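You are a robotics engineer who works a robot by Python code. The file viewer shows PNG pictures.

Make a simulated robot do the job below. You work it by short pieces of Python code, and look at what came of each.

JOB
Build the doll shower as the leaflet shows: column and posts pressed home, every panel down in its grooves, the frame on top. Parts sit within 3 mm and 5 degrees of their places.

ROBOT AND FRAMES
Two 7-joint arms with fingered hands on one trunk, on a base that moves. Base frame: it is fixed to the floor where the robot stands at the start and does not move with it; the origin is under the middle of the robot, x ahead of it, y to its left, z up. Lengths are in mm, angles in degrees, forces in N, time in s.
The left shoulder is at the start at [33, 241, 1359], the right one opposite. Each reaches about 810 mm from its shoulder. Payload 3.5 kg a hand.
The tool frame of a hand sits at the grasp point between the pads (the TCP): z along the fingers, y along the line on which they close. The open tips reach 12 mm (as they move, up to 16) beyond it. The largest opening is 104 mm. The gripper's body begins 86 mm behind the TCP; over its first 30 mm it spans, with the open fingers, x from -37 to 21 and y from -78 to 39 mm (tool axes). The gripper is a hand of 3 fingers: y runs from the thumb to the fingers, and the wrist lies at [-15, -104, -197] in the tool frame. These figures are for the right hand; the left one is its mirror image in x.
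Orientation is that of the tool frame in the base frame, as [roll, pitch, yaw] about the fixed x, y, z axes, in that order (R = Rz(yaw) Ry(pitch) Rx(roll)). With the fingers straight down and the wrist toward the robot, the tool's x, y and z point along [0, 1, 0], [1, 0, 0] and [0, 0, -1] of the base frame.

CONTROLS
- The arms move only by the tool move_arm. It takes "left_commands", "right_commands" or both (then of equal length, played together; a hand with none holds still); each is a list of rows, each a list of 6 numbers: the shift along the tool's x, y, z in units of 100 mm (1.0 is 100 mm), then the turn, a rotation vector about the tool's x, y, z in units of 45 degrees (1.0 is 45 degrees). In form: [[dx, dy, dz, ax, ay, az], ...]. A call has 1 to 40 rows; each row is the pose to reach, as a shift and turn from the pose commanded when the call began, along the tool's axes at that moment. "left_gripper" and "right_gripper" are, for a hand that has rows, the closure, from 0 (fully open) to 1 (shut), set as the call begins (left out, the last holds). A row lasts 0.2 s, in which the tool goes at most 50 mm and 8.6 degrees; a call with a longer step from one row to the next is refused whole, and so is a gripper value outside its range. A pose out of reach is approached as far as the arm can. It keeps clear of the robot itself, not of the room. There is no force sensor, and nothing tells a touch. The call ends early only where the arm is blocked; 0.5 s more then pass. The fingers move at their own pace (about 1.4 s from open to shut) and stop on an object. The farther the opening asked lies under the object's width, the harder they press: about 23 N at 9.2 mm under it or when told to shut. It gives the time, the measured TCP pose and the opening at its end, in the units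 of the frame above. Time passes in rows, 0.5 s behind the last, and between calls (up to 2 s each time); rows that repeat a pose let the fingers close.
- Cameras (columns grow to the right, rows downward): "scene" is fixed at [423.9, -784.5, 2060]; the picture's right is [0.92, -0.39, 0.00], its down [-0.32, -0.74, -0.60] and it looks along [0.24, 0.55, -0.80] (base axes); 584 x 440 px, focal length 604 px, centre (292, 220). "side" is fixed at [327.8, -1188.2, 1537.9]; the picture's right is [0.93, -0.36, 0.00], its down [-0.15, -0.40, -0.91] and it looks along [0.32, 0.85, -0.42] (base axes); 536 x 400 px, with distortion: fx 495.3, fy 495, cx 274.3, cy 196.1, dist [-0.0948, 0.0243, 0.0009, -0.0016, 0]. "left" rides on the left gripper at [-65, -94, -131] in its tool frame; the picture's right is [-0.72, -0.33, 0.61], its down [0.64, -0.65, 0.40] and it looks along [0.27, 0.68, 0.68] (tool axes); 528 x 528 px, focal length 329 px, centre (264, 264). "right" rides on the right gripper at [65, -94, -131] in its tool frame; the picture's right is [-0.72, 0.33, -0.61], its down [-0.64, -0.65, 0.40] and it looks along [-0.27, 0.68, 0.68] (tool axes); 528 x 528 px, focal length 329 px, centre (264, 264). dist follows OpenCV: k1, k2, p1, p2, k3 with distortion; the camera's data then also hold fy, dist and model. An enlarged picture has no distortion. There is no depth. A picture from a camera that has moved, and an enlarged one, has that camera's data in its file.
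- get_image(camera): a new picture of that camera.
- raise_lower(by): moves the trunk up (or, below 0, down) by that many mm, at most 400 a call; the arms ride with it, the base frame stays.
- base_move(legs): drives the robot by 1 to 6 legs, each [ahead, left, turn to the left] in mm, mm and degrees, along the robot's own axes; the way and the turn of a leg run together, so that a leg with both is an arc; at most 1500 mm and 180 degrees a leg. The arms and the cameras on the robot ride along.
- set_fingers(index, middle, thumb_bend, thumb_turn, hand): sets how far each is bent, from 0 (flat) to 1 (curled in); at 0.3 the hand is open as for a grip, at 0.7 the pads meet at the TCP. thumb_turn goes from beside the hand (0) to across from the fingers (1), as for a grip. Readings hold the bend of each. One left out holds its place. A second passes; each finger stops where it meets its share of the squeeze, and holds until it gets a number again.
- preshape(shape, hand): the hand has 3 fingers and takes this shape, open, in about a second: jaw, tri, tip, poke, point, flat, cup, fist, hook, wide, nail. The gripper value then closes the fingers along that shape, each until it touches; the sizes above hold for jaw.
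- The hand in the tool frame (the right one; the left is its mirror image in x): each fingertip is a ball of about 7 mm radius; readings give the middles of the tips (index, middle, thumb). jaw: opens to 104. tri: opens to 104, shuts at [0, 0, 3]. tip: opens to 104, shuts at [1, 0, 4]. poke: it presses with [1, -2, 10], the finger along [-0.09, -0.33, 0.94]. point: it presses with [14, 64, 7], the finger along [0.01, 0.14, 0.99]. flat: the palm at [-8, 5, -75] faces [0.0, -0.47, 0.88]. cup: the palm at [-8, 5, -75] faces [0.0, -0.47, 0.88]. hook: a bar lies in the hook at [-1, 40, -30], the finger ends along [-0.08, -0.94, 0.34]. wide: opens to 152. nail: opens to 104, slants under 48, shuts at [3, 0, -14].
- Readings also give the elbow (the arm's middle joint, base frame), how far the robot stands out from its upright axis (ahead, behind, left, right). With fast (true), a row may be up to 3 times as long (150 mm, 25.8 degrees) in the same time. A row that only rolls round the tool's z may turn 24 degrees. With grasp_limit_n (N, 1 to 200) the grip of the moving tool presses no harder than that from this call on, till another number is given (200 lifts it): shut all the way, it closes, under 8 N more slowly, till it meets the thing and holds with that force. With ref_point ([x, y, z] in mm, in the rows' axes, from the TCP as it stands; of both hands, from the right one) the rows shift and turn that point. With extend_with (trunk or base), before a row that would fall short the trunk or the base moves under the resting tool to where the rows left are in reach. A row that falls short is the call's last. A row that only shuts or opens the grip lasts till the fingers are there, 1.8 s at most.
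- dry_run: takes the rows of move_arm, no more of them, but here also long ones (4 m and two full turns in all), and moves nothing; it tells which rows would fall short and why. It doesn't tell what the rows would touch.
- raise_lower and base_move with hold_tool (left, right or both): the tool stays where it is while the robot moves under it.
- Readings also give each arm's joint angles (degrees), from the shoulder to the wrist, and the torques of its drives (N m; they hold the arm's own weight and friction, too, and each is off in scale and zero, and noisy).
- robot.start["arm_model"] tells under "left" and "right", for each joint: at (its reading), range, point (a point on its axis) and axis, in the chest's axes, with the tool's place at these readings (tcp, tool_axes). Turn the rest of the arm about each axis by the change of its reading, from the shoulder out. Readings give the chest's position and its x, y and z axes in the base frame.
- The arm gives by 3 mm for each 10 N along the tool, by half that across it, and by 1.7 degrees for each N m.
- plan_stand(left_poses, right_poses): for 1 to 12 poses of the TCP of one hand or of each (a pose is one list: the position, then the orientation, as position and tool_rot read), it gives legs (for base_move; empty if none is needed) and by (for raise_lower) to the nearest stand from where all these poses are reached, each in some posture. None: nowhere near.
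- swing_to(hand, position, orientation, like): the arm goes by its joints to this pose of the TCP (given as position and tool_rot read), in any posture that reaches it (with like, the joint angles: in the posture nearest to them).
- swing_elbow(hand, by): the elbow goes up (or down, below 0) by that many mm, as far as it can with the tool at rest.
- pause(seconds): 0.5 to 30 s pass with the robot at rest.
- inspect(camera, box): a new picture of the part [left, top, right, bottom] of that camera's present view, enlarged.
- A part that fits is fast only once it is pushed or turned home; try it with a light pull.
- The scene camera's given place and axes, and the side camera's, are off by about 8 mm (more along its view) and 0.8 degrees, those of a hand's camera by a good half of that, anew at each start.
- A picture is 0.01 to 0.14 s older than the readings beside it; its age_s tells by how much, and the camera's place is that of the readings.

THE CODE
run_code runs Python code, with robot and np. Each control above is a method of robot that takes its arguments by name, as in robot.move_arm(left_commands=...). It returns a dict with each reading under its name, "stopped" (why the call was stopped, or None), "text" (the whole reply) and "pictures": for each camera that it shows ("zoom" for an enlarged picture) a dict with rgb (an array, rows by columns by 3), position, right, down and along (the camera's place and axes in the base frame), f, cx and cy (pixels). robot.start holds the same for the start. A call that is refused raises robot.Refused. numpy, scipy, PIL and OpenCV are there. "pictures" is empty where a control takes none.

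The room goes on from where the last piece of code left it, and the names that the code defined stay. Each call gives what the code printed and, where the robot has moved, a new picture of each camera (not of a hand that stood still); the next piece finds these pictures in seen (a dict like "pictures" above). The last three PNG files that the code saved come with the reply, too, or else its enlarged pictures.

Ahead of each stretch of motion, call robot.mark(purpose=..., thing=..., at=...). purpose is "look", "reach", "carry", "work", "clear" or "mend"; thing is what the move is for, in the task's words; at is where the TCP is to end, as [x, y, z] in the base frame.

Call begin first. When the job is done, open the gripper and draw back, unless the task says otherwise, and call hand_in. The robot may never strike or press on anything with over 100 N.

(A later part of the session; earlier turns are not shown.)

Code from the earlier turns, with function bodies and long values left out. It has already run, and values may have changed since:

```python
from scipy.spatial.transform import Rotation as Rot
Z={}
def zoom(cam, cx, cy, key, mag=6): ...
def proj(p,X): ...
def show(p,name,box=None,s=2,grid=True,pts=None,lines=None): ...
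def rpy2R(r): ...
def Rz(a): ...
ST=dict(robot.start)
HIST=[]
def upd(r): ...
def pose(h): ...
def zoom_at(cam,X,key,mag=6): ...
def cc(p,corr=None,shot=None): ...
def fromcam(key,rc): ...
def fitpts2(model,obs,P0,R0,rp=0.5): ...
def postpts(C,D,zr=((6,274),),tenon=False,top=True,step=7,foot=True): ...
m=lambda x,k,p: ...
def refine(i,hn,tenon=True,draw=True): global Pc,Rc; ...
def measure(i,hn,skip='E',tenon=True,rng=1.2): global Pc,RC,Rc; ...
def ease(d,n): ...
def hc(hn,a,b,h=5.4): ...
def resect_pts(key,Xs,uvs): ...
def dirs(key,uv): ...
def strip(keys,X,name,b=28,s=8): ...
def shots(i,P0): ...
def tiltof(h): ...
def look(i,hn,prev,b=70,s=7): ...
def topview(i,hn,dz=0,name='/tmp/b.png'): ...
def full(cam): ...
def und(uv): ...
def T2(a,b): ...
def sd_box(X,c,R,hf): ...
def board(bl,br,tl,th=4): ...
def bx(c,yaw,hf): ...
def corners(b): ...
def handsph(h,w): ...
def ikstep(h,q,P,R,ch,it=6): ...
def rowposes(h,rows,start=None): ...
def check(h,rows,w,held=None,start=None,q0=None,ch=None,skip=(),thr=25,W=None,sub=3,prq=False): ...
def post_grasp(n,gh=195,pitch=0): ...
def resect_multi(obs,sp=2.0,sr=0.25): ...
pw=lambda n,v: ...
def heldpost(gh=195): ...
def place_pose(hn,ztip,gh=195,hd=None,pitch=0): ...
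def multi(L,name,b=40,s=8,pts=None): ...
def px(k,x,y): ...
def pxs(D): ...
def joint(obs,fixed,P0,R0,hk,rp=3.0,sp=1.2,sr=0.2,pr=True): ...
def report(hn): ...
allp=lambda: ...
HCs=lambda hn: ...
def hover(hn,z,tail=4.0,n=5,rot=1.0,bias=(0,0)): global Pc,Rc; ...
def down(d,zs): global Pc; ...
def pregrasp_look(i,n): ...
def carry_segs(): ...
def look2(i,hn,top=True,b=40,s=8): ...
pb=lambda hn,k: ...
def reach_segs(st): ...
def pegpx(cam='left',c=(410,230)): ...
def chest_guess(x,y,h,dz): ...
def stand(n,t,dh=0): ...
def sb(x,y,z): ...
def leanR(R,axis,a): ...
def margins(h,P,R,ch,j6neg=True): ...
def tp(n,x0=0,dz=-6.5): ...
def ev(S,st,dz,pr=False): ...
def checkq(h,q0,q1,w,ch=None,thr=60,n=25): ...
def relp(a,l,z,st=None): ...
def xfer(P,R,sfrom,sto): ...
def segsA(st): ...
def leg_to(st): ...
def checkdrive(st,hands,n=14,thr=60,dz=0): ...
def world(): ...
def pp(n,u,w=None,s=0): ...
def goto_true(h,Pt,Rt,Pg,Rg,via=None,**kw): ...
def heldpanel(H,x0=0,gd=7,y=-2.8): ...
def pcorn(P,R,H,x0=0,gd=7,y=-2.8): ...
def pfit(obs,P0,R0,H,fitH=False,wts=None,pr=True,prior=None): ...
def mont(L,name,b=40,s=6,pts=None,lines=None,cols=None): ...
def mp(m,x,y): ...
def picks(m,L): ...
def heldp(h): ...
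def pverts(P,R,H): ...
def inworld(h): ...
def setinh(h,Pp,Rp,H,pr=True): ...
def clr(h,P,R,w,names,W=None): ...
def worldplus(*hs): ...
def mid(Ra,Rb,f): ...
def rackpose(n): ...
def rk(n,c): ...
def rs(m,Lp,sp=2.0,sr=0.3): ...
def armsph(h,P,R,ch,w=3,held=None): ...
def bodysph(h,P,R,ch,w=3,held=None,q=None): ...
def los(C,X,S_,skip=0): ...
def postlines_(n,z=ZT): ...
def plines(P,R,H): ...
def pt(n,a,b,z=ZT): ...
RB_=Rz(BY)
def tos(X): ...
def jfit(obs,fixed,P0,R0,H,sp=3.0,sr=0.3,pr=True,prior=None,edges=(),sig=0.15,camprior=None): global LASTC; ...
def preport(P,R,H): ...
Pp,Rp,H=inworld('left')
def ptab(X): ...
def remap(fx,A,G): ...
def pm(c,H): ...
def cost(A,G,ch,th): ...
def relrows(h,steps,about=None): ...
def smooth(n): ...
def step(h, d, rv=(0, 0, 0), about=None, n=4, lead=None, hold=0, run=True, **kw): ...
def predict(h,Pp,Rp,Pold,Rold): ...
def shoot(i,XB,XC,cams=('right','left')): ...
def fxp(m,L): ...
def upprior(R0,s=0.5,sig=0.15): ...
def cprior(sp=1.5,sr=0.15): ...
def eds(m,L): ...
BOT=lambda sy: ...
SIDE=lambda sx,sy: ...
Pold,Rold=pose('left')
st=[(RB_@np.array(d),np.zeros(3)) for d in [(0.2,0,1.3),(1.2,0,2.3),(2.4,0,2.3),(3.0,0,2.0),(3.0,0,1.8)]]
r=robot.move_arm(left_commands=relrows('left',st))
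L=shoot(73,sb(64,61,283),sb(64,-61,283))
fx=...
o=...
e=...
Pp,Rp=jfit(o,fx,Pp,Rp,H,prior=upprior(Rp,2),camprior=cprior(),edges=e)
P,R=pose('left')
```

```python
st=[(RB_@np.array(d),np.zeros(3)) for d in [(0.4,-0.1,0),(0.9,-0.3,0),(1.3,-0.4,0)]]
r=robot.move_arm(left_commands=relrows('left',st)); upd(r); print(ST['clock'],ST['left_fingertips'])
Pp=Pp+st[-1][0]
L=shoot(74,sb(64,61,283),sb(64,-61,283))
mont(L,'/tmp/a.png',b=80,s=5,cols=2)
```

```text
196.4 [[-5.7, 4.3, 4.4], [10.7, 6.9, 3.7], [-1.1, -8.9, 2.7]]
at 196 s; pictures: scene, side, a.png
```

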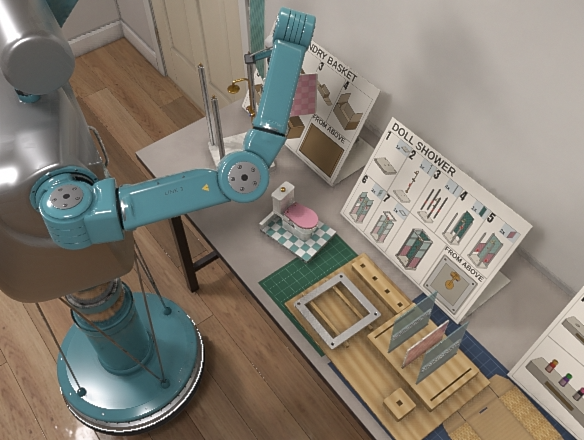

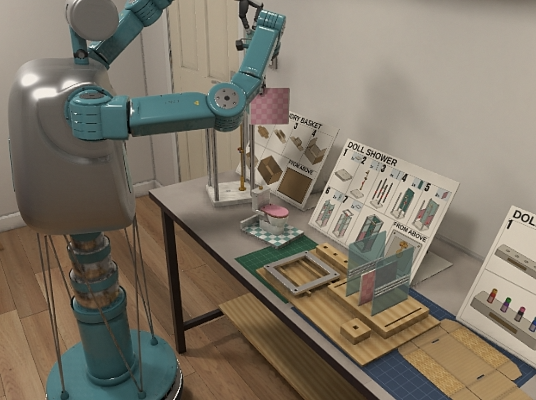

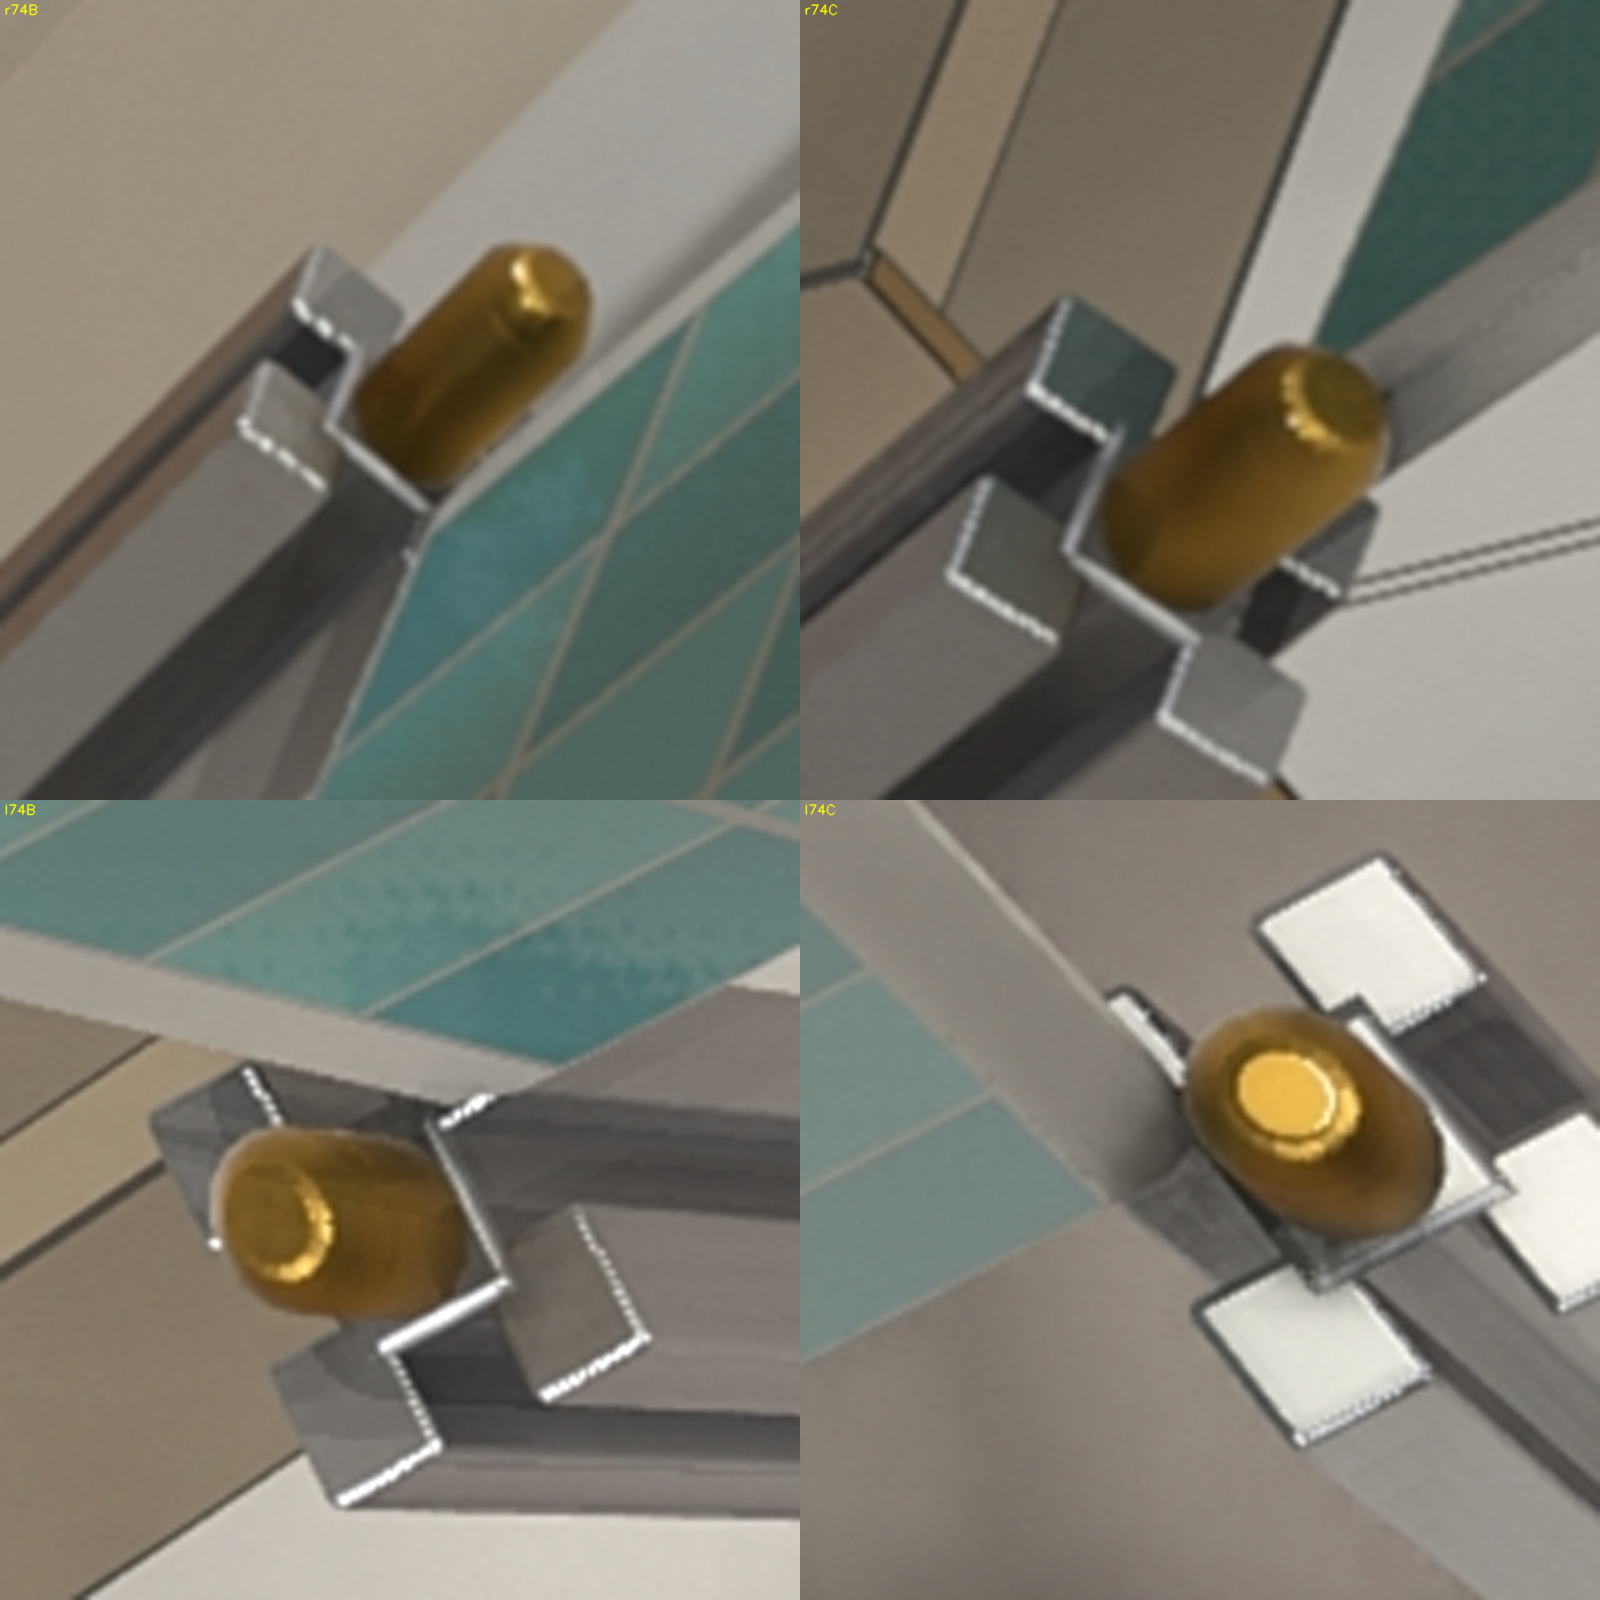

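```python
fx=fxp('a',[('B',-7,-7,238,425),('B',-2,-7,324,490),('B',-7,7,318,243),('B',-7,-2,266,360),('B',-7,2,292,305),
('C',-7,-7,947,575),('C',-2,-7,1056,642),('C',2,-7,1158,718),('C',7,-7,1265,783),('C',-7,-2,987,476),('C',-7,2,1029,391),('C',-7,7,1066,293),('C',7,2,1346,598),
('B',-7,7,338,1507),('B',-7,-7,650,1337),('B',-7,2,443,1446),('B',-7,-2,543,1402),('B',-2,7,272,1372),('B',-2,-7,578,1207),('B',7,7,148,1120),
('C',-7,7,1298,1447),('C',-2,7,1192,1310),('C',-7,2,1431,1374),('C',-7,-2,1559,1313),('C',7,-7,1381,851),('C',7,-2,1252,925),('C',2,-7,1487,978),('C',7,2,1123,987)])
o=picks('a',[((1,1,'b','e'),428,523),((1,1,'b','e'),515,1090),((1,1,'b','s'),460,1103)])
e=eds('a',[(BOT(1),312,795),(BOT(1),1453,5),(BOT(1),795,947),(BOT(1),805,1365),(SIDE(-1,-1),1595,340),(SIDE(1,1),5,995),(BOT(1),1110,1203)])
Pp,Rp=jfit(o,fx,Pp,Rp,H,prior=upprior(Rp,2),camprior=cprior(),edges=e); preport(Pp,Rp,H)
ks=['r74C']
for i in range(3):
    r=robot.pause(seconds=0.5); upd(r); k='r75_%d'%i; zoom_at('right',sb(64,-61,283),k); ks.append(k); print(ST['clock'],ST['left_fingertips'])
mont([(k,sb(64,-61,283)) for k in ks],'/tmp/b.png',b=75,s=3)
```

```text
panel res [[-0.0, -0.1], [0.3, -0.2], [-0.3, 0.1]]
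fixed rms 0.11 [(14, [-0.0, 0.3])] edges [ 0.13  0.13 -0.03 -0.18  0.09 -0.05 -0.05]
 cam left [-1.6   1.6  -1.03  0.01 -0.23 -0.16]
 cam right [-2.78  0.34 -1.52  0.17 -0.18 -0.1 ]
  corner -1 bottom [ 66.73 -61.78 280.11] top [ 79.83 -68.02 557.03]
  corner 1 bottom [ 66.84  58.19 282.81] top [ 79.94  51.95 559.73]
  up [ 2.71 -1.29] yaw 89.95
196.9 [[-5.7, 4.3, 4.4], [10.7, 6.9, 3.7], [-1.1, -8.9, 2.7]]
197.4 [[-5.7, 4.3, 4.4], [10.7, 6.9, 3.7], [-1.1, -8.9, 2.7]]
197.9 [[-5.7, 4.3, 4.4], [10.7, 6.9, 3.7], [-1.1, -8.9, 2.7]]
at 198 s; pictures: scene, side, b.png
```

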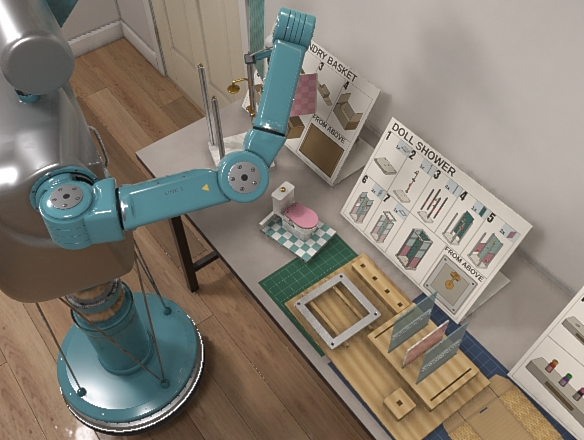

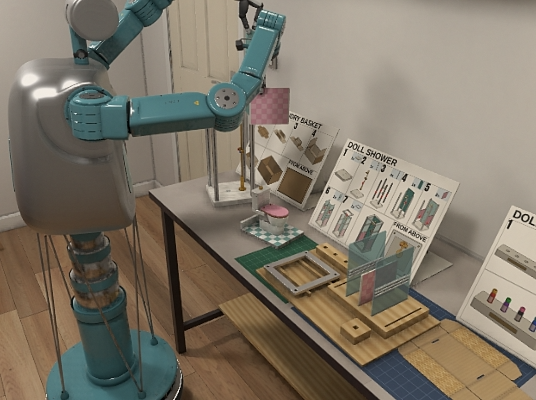

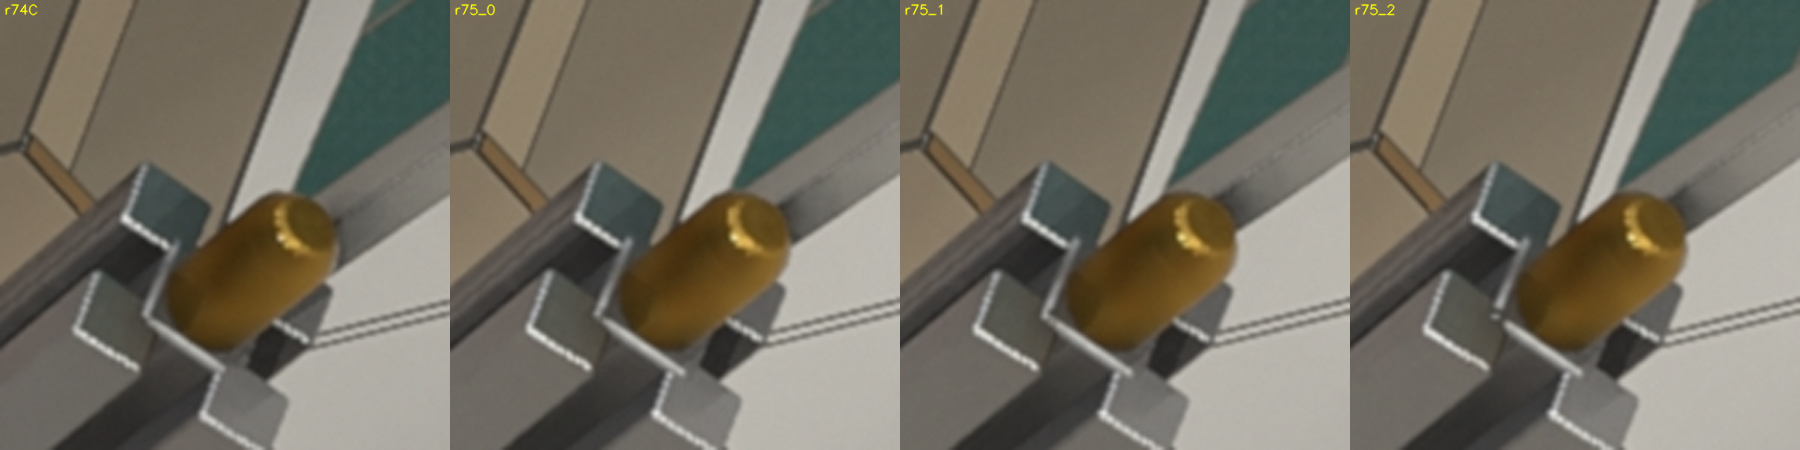

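```python
def fullpx(k,uv):
    p=Z[k]; return np.round((np.array(uv)-[p['cx'],p['cy']])/p['f']*329+264,2)
def tilepx(k,X,x,y,b=80,s=5):
    uv=np.ravel(proj(cc(Z[k]),X)); return np.array([int(uv[0])-b+x/s,int(uv[1])-b+y/s])
for k,X,x,y in [('l69B',sb(64,61,289),428,272),('l71B',sb(64,61,283),385,482),('l72B',sb(64,61,283),455,457),('l73B',sb(64,61,283),432,453),('l74B',sb(64,61,283),460,303)]:
    print(k,fullpx(k,tilepx(k,X,x,y)))
L=shoot(76,sb(64,61,283),sb(64,-61,283))
mont(L,'/tmp/a.png',b=80,s=5,cols=2)
for h_ in HIST[-9:]: print(h_['clock'],h_['left_position'],h_['left_tool_rot'],h_['left_joint angles'])
```

```text
l69B [377.47 436.62]
l71B [377.2  438.12]
l72B [378.87 441.45]
l73B [378.43 441.49]
l74B [378.37 438.99]
190.6 [810.2, 373.1, 1391.2] [-180.0, -0.2, 98.1] [142.1, 12.8, -101.7, 48.4, 100.4, -90.5, 38.4]
192.2 [822.6, 366.0, 1369.4] [179.9, -0.5, 90.3] [138.8, 15.4, -99.6, 51.9, 100.3, -86.1, 33.3]
193.8 [823.2, 372.6, 1352.6] [179.9, -0.4, 89.8] [137.8, 18.5, -99.6, 57.4, 99.4, -84.5, 35.3]
194.6 [824.1, 371.3, 1351.4] [179.9, -0.4, 89.9] [137.6, 18.4, -99.6, 57.6, 99.2, -84.3, 35.6]
195.7 [825.2, 370.9, 1352.7] [179.9, -0.3, 89.9] [137.4, 17.9, -99.5, 56.5, 99.2, -84.3, 35.0]
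196.4 [827.9, 369.9, 1351.6] [179.9, -0.4, 89.9] [137.3, 17.6, -99.5, 55.8, 99.2, -84.4, 34.7]
196.9 [827.9, 370.1, 1351.6] [179.9, -0.4, 89.9] [137.3, 17.6, -99.5, 55.8, 99.2, -84.4, 34.7]
197.4 [827.8, 370.3, 1351.7] [179.9, -0.4, 89.9] [137.3, 17.6, -99.5, 55.8, 99.2, -84.4, 34.7]
197.9 [827.8, 370.3, 1351.7] [179.9, -0.4, 89.9] [137.3, 17.6, -99.5, 55.8, 99.2, -84.4, 34.7]
at 198 s; pictures: a.png
```

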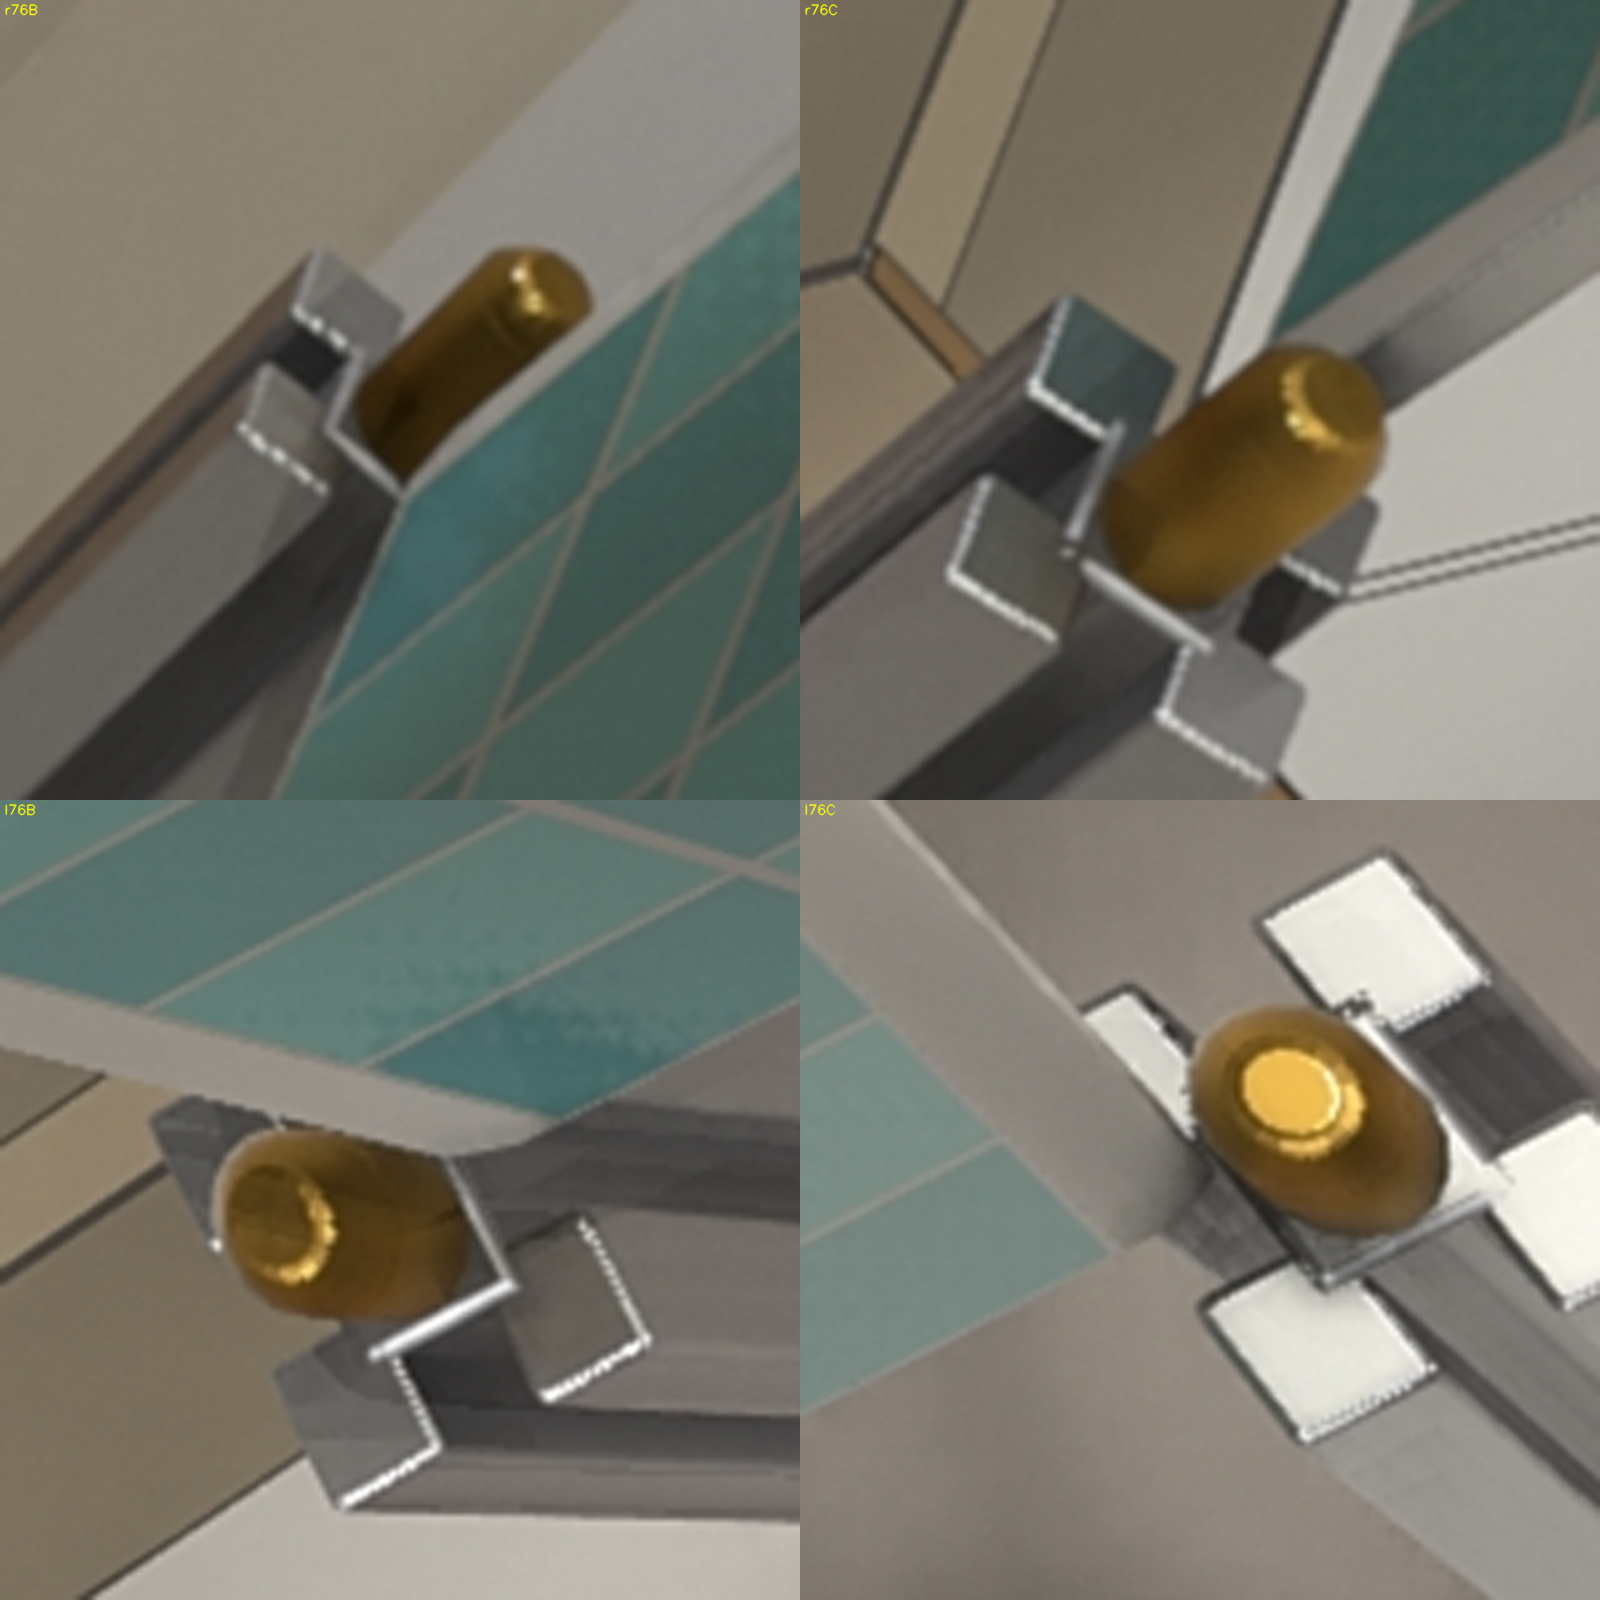

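```python
ks=['r76C']
for i,T_ in enumerate((0.7,0.8)):
    r=robot.pause(seconds=T_); upd(r); k='r77_%d'%i; zoom_at('right',sb(64,-61,283),k); ks.append(k); print(ST['clock'],ST['left_fingertips'])
mont([(k,sb(64,-61,283)) for k in ks],'/tmp/b.png',b=75,s=4)
```

```text
198.6 [[-6.0, 3.0, 4.4], [10.2, 6.2, 1.9], [-1.1, -8.9, 2.7]]
199.4 [[-6.0, 3.0, 4.4], [9.8, 5.4, 3.1], [-1.1, -8.9, 2.7]]
at 199 s; pictures: scene, side, b.png
```

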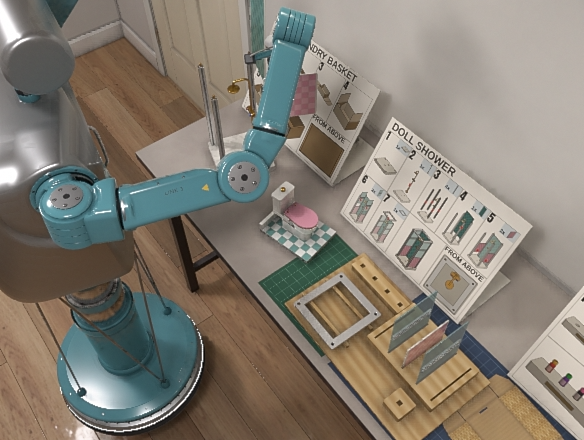

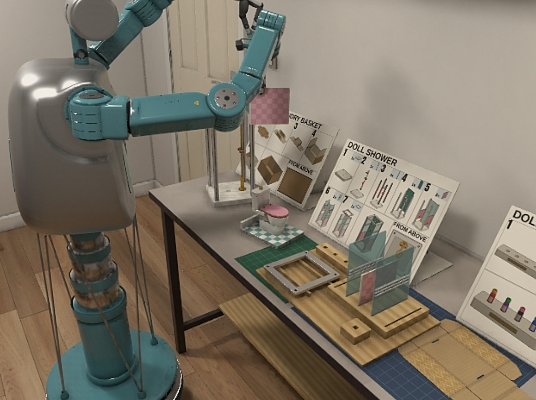

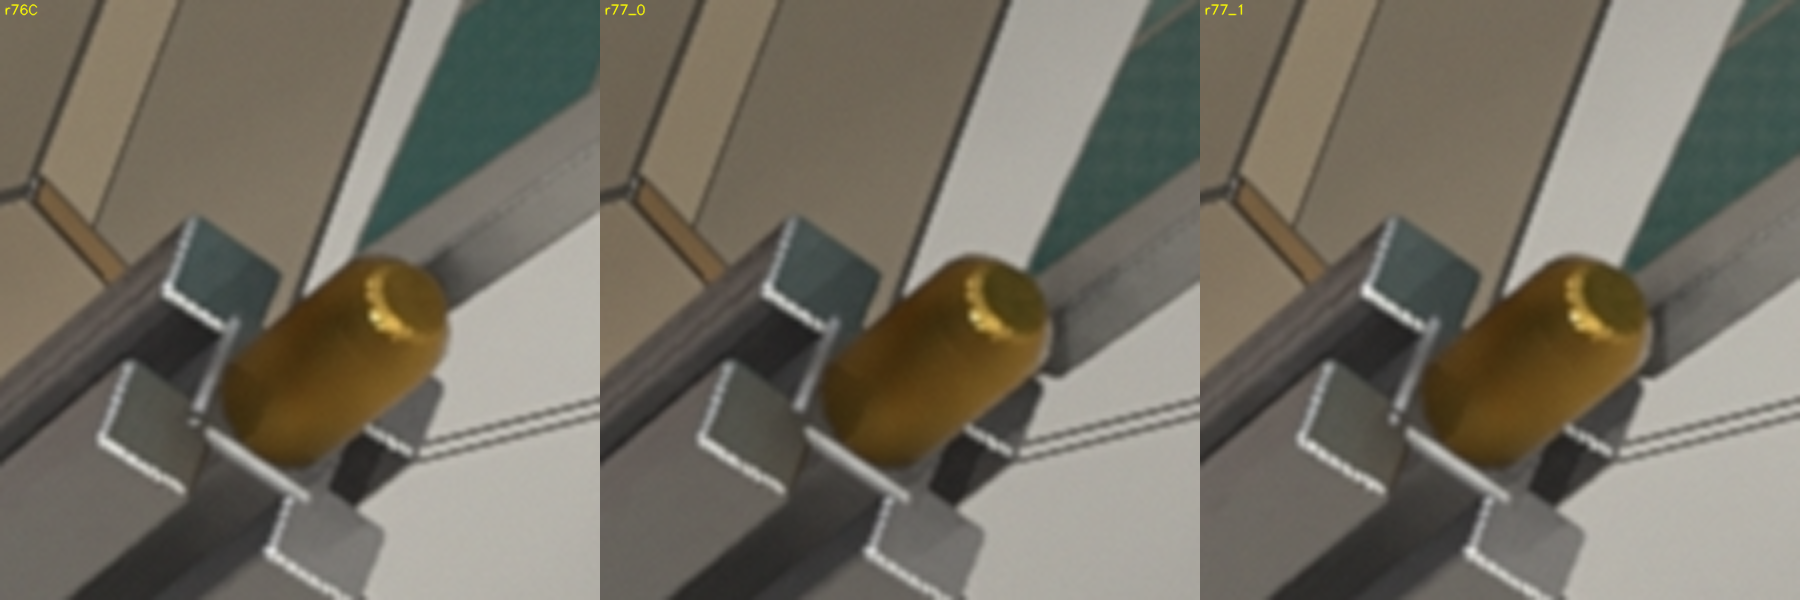

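```python
L=shoot(78,sb(64,61,283),sb(64,-61,283))
mont(L,'/tmp/a.png',b=80,s=5,cols=2)
```

```text
at 199 s; pictures: a.png
```

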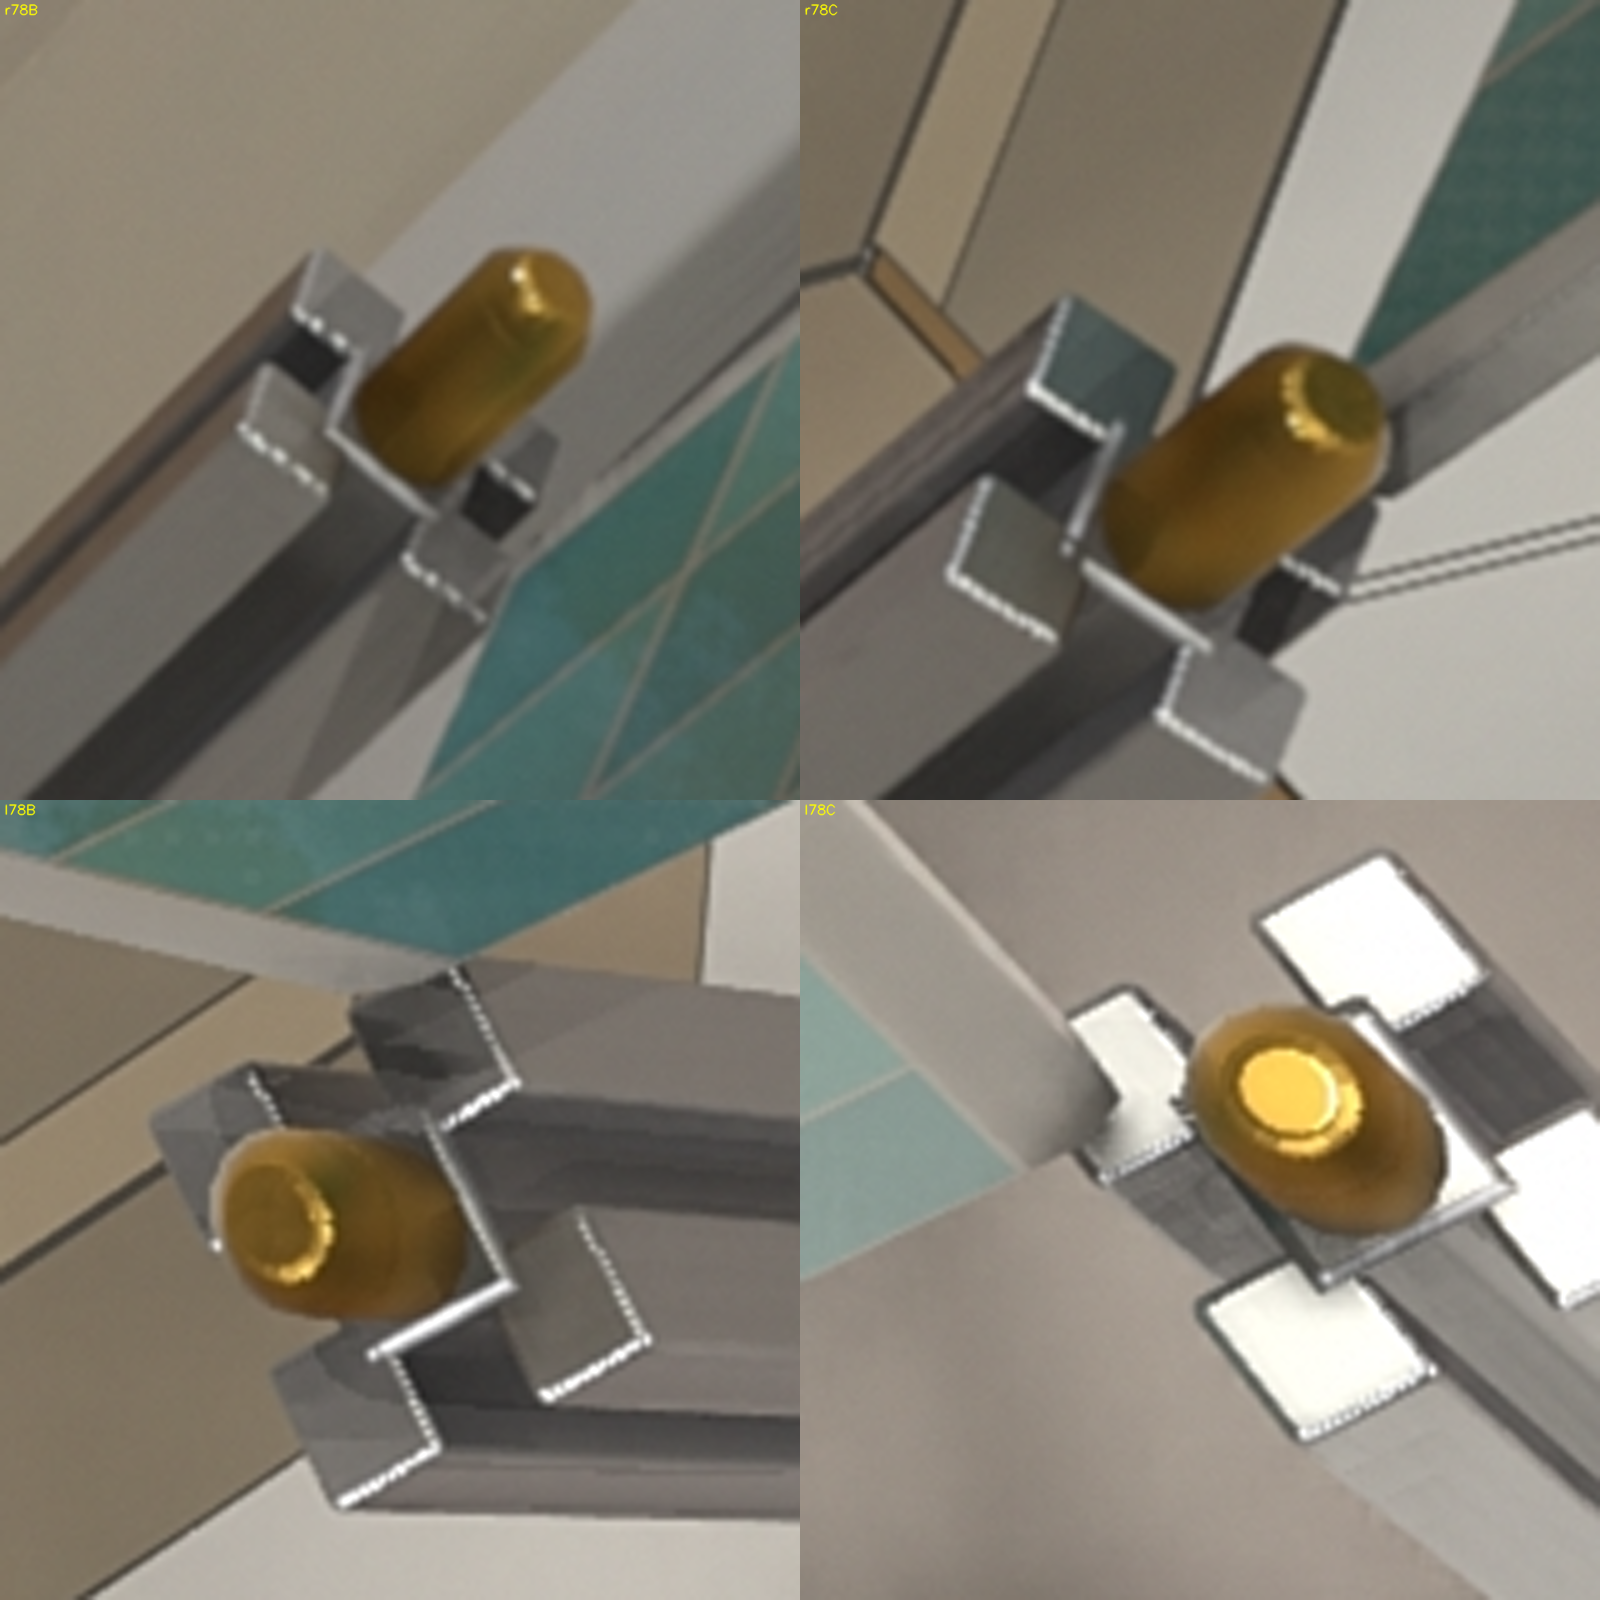

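```python
RFX=[('B',-7,-7,238,430),('B',-2,-7,325,493),('B',-7,7,318,247),('B',-7,-2,266,363),('B',-7,2,293,310),('B',2,-7,403,561),('B',7,-7,487,623),
('C',-7,-7,947,573),('C',-2,-7,1056,641),('C',2,-7,1158,715),('C',7,-7,1265,781),('C',-7,-2,987,475),('C',-7,2,1029,389),('C',-7,7,1066,292),('C',7,2,1346,597)]
fx=fxp('a',RFX+[('B',-7,7,338,1509),('B',-7,-7,652,1340),('B',-7,2,443,1448),('B',-7,-2,544,1402),('B',-2,7,272,1374),('B',-2,-7,579,1208),('B',7,7,149,1122),('B',2,-7,521,1084),
('C',-7,7,1302,1443),('C',-2,7,1195,1308),('C',-7,2,1437,1371),('C',-7,-2,1562,1310),('C',7,-7,1383,848),('C',7,-2,1253,922),('C',2,-7,1490,976),('C',7,2,1128,985),('C',2,7,1102,1186)])
o=picks('a',[((1,1,'b','e'),515,560),((-1,-1,'b','s'),1398,496),((1,1,'b','e'),410,980),((1,1,'b','s'),352,992),((-1,1,'b','s'),1120,1100),((-1,1,'b','e'),1083,1143)])
e=eds('a',[(BOT(1),412,795),(BOT(1),1508,5),(BOT(1),790,805),(BOT(1),805,1283),(SIDE(-1,-1),1595,355),(SIDE(1,1),5,915)])
Pp,Rp=jfit(o,fx,Pp,Rp,H,prior=upprior(Rp,1),camprior=cprior(),edges=e); preport(Pp,Rp,H)
print(tos(pose('left')[0]))
```

```text
panel res [[0.1, 0.3], [-0.3, -0.1], [0.1, 0.1], [-0.3, 0.3], [0.3, 0.0], [-0.1, -0.1]]
fixed rms 0.10 [] edges [ 0.01 -0.38 -0.11 -0.21  0.1  -0.08]
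 cam left [-1.44  1.53 -0.87  0.01 -0.21 -0.13]
 cam right [-2.59  0.28 -1.41  0.16 -0.14 -0.11]
  corner -1 bottom [ 68.29 -59.68 281.55] top [ 83.46 -62.1  558.42]
  corner 1 bottom [ 71.42  60.27 282.43] top [ 86.59  57.86 559.3 ]
  up [ 3.14 -0.5 ] yaw 88.5
[ 83.12  -4.34 551.35]
at 199 s; pictures: none, as the robot has not moved
```

```python
def apply(Pp,Rp,d,rv,about):
    Q=Rot.from_rotvec(np.radians(RB_@np.array(rv,float))).as_matrix(); return about+Q@(Pp-about)+RB_@np.array(d,float),Q@Rp
d,rv=(-5.2,-0.2,-0.2),(0.5,0,1.5)
step('left',d,rv,about=Pp,n=4,hold=1)
Pp,Rp=apply(Pp,Rp,d,rv,Pp); preport(Pp,Rp,H)
L=shoot(79,sb(64,61,283),sb(64,-61,283))
mont(L,'/tmp/a.png',b=80,s=5,cols=2)
```

```text
t 200.5 moved [-5.6 -2.5  0.8] tips [[-6.0, 3.0, 4.4], [10.2, 6.1, 1.6], [-0.2, -9.2, 3.0]] w 0.0
  corner -1 bottom [ 64.66 -59.9  280.83] top [ 79.92 -64.33 557.67]
  corner 1 bottom [ 64.65  60.09 282.75] top [ 79.91  55.65 559.59]
  up [ 3.15 -0.92] yaw 90.0
at 201 s; pictures: scene, left, side, a.png
```

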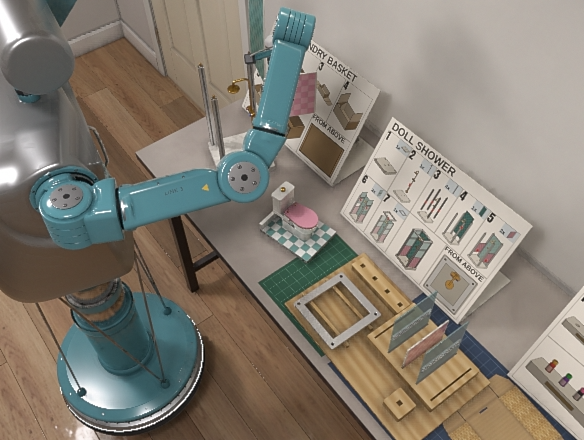

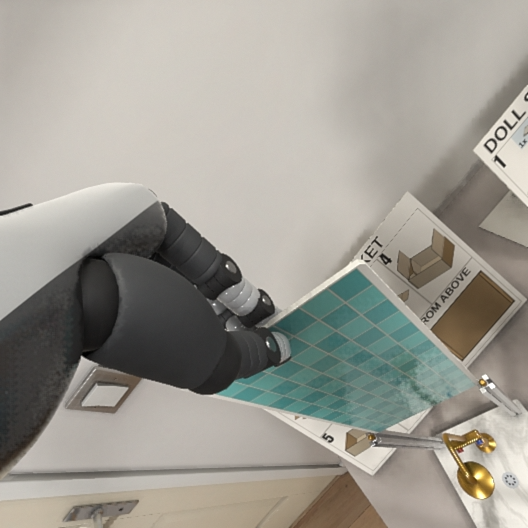

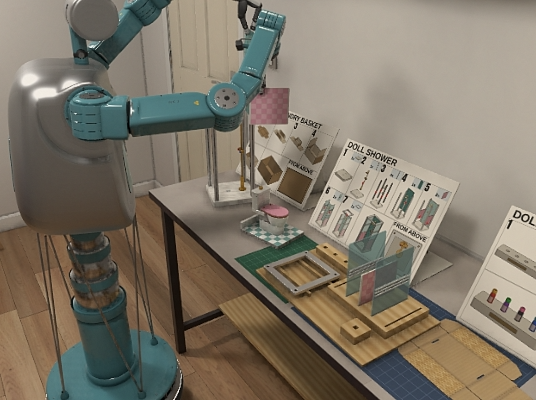

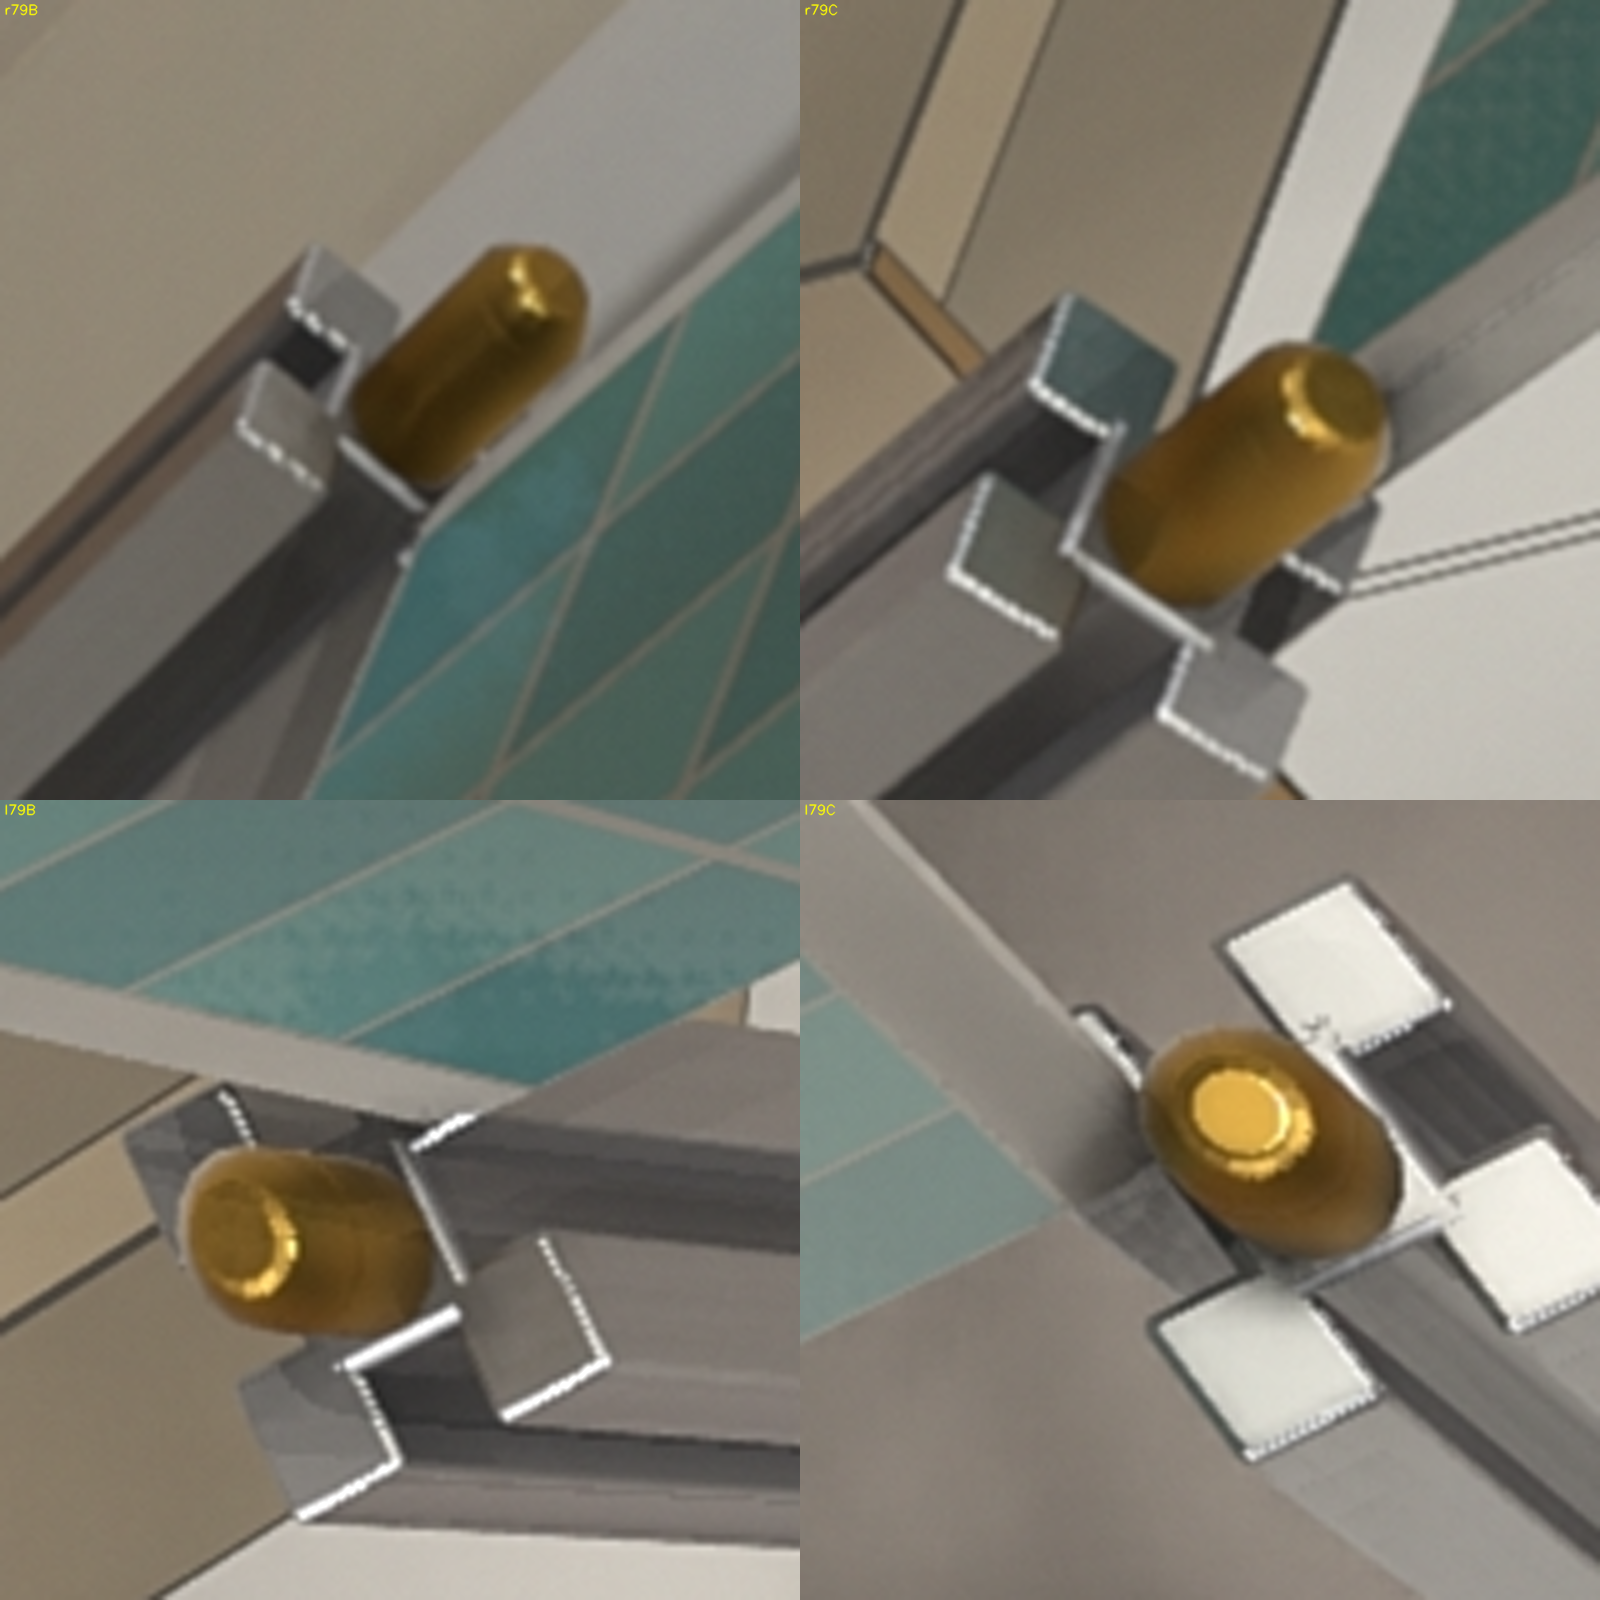

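```python
def shiftL(L,dB,dC): return [(n,a,b,x+(dB if n=='B' else dC)[0],y+(dB if n=='B' else dC)[1]) for n,a,b,x,y in L]
fx=fxp('a',shiftL(RFX[:5],(-3,-4),(0,0))+shiftL(RFX[7:],(0,0),(0,-2))+[('B',-7,7,299,1523),('B',-7,-7,612,1362),('B',-7,2,402,1465),('B',-7,-2,504,1421),('B',-2,7,238,1385),('B',-2,-7,543,1234),('B',7,7,122,1136),
('C',-7,7,1248,1463),('C',-2,7,1146,1324),('C',-7,2,1384,1393),('C',-7,-2,1511,1334),('C',7,-7,1348,874),('C',7,-2,1214,944),('C',2,-7,1451,1003),('C',7,2,1090,1005),('C',-2,-7,1545,1129)])
o=picks('a',[((1,1,'b','e'),420,525),((1,1,'b','e'),482,1112),((1,1,'b','s'),425,1122)])
e=eds('a',[(BOT(1),307,795),(BOT(1),1452,5),(BOT(1),795,966),(BOT(1),805,1340),(SIDE(-1,-1),1595,333),(SIDE(1,1),5,1027),(BOT(1),1075,1215),(SIDE(-1,-1),868,805)])
Pp,Rp=jfit(o,fx,Pp,Rp,H,prior=upprior(Rp,1),camprior=cprior(),edges=e); preport(Pp,Rp,H)
print(tos(pose('left')[0]))
```

```text
panel res [[0.1, 0.1], [0.3, -0.1], [-0.2, 0.2]]
fixed rms 0.09 [] edges [ 0.07  0.05 -0.12 -0.01  0.14 -0.1  -0.16 -0.05]
 cam left [-1.17  0.3  -1.11  0.01 -0.14 -0.25]
 cam right [-2.46  0.44 -1.38  0.14 -0.14 -0.09]
  corner -1 bottom [ 66.77 -61.63 280.4 ] top [ 79.1  -66.17 557.38]
  corner 1 bottom [ 66.98  58.36 282.35] top [ 79.31  53.81 559.34]
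  up [ 2.55 -0.94] yaw 89.9
[ 77.57  -6.79 552.15]
at 201 s; pictures: none, as the robot has not moved
```

```python
d,rv=(0,1.7,0),(0,0,0)
step('left',d,rv,n=2,hold=1)
Pp,Rp=apply(Pp,Rp,(-2,1.6,0),rv,Pp)
L=shoot(80,sb(64,61,283),sb(64,-61,283))
mont(L,'/tmp/a.png',b=80,s=5,cols=2)
```

```text
t 201.3 moved [ 0.2  1.  -0.5] tips [[-6.0, 3.0, 4.4], [10.6, 5.7, 2.8], [-0.2, -9.2, 3.0]] w 0.0
at 201 s; pictures: scene, side, a.png
```

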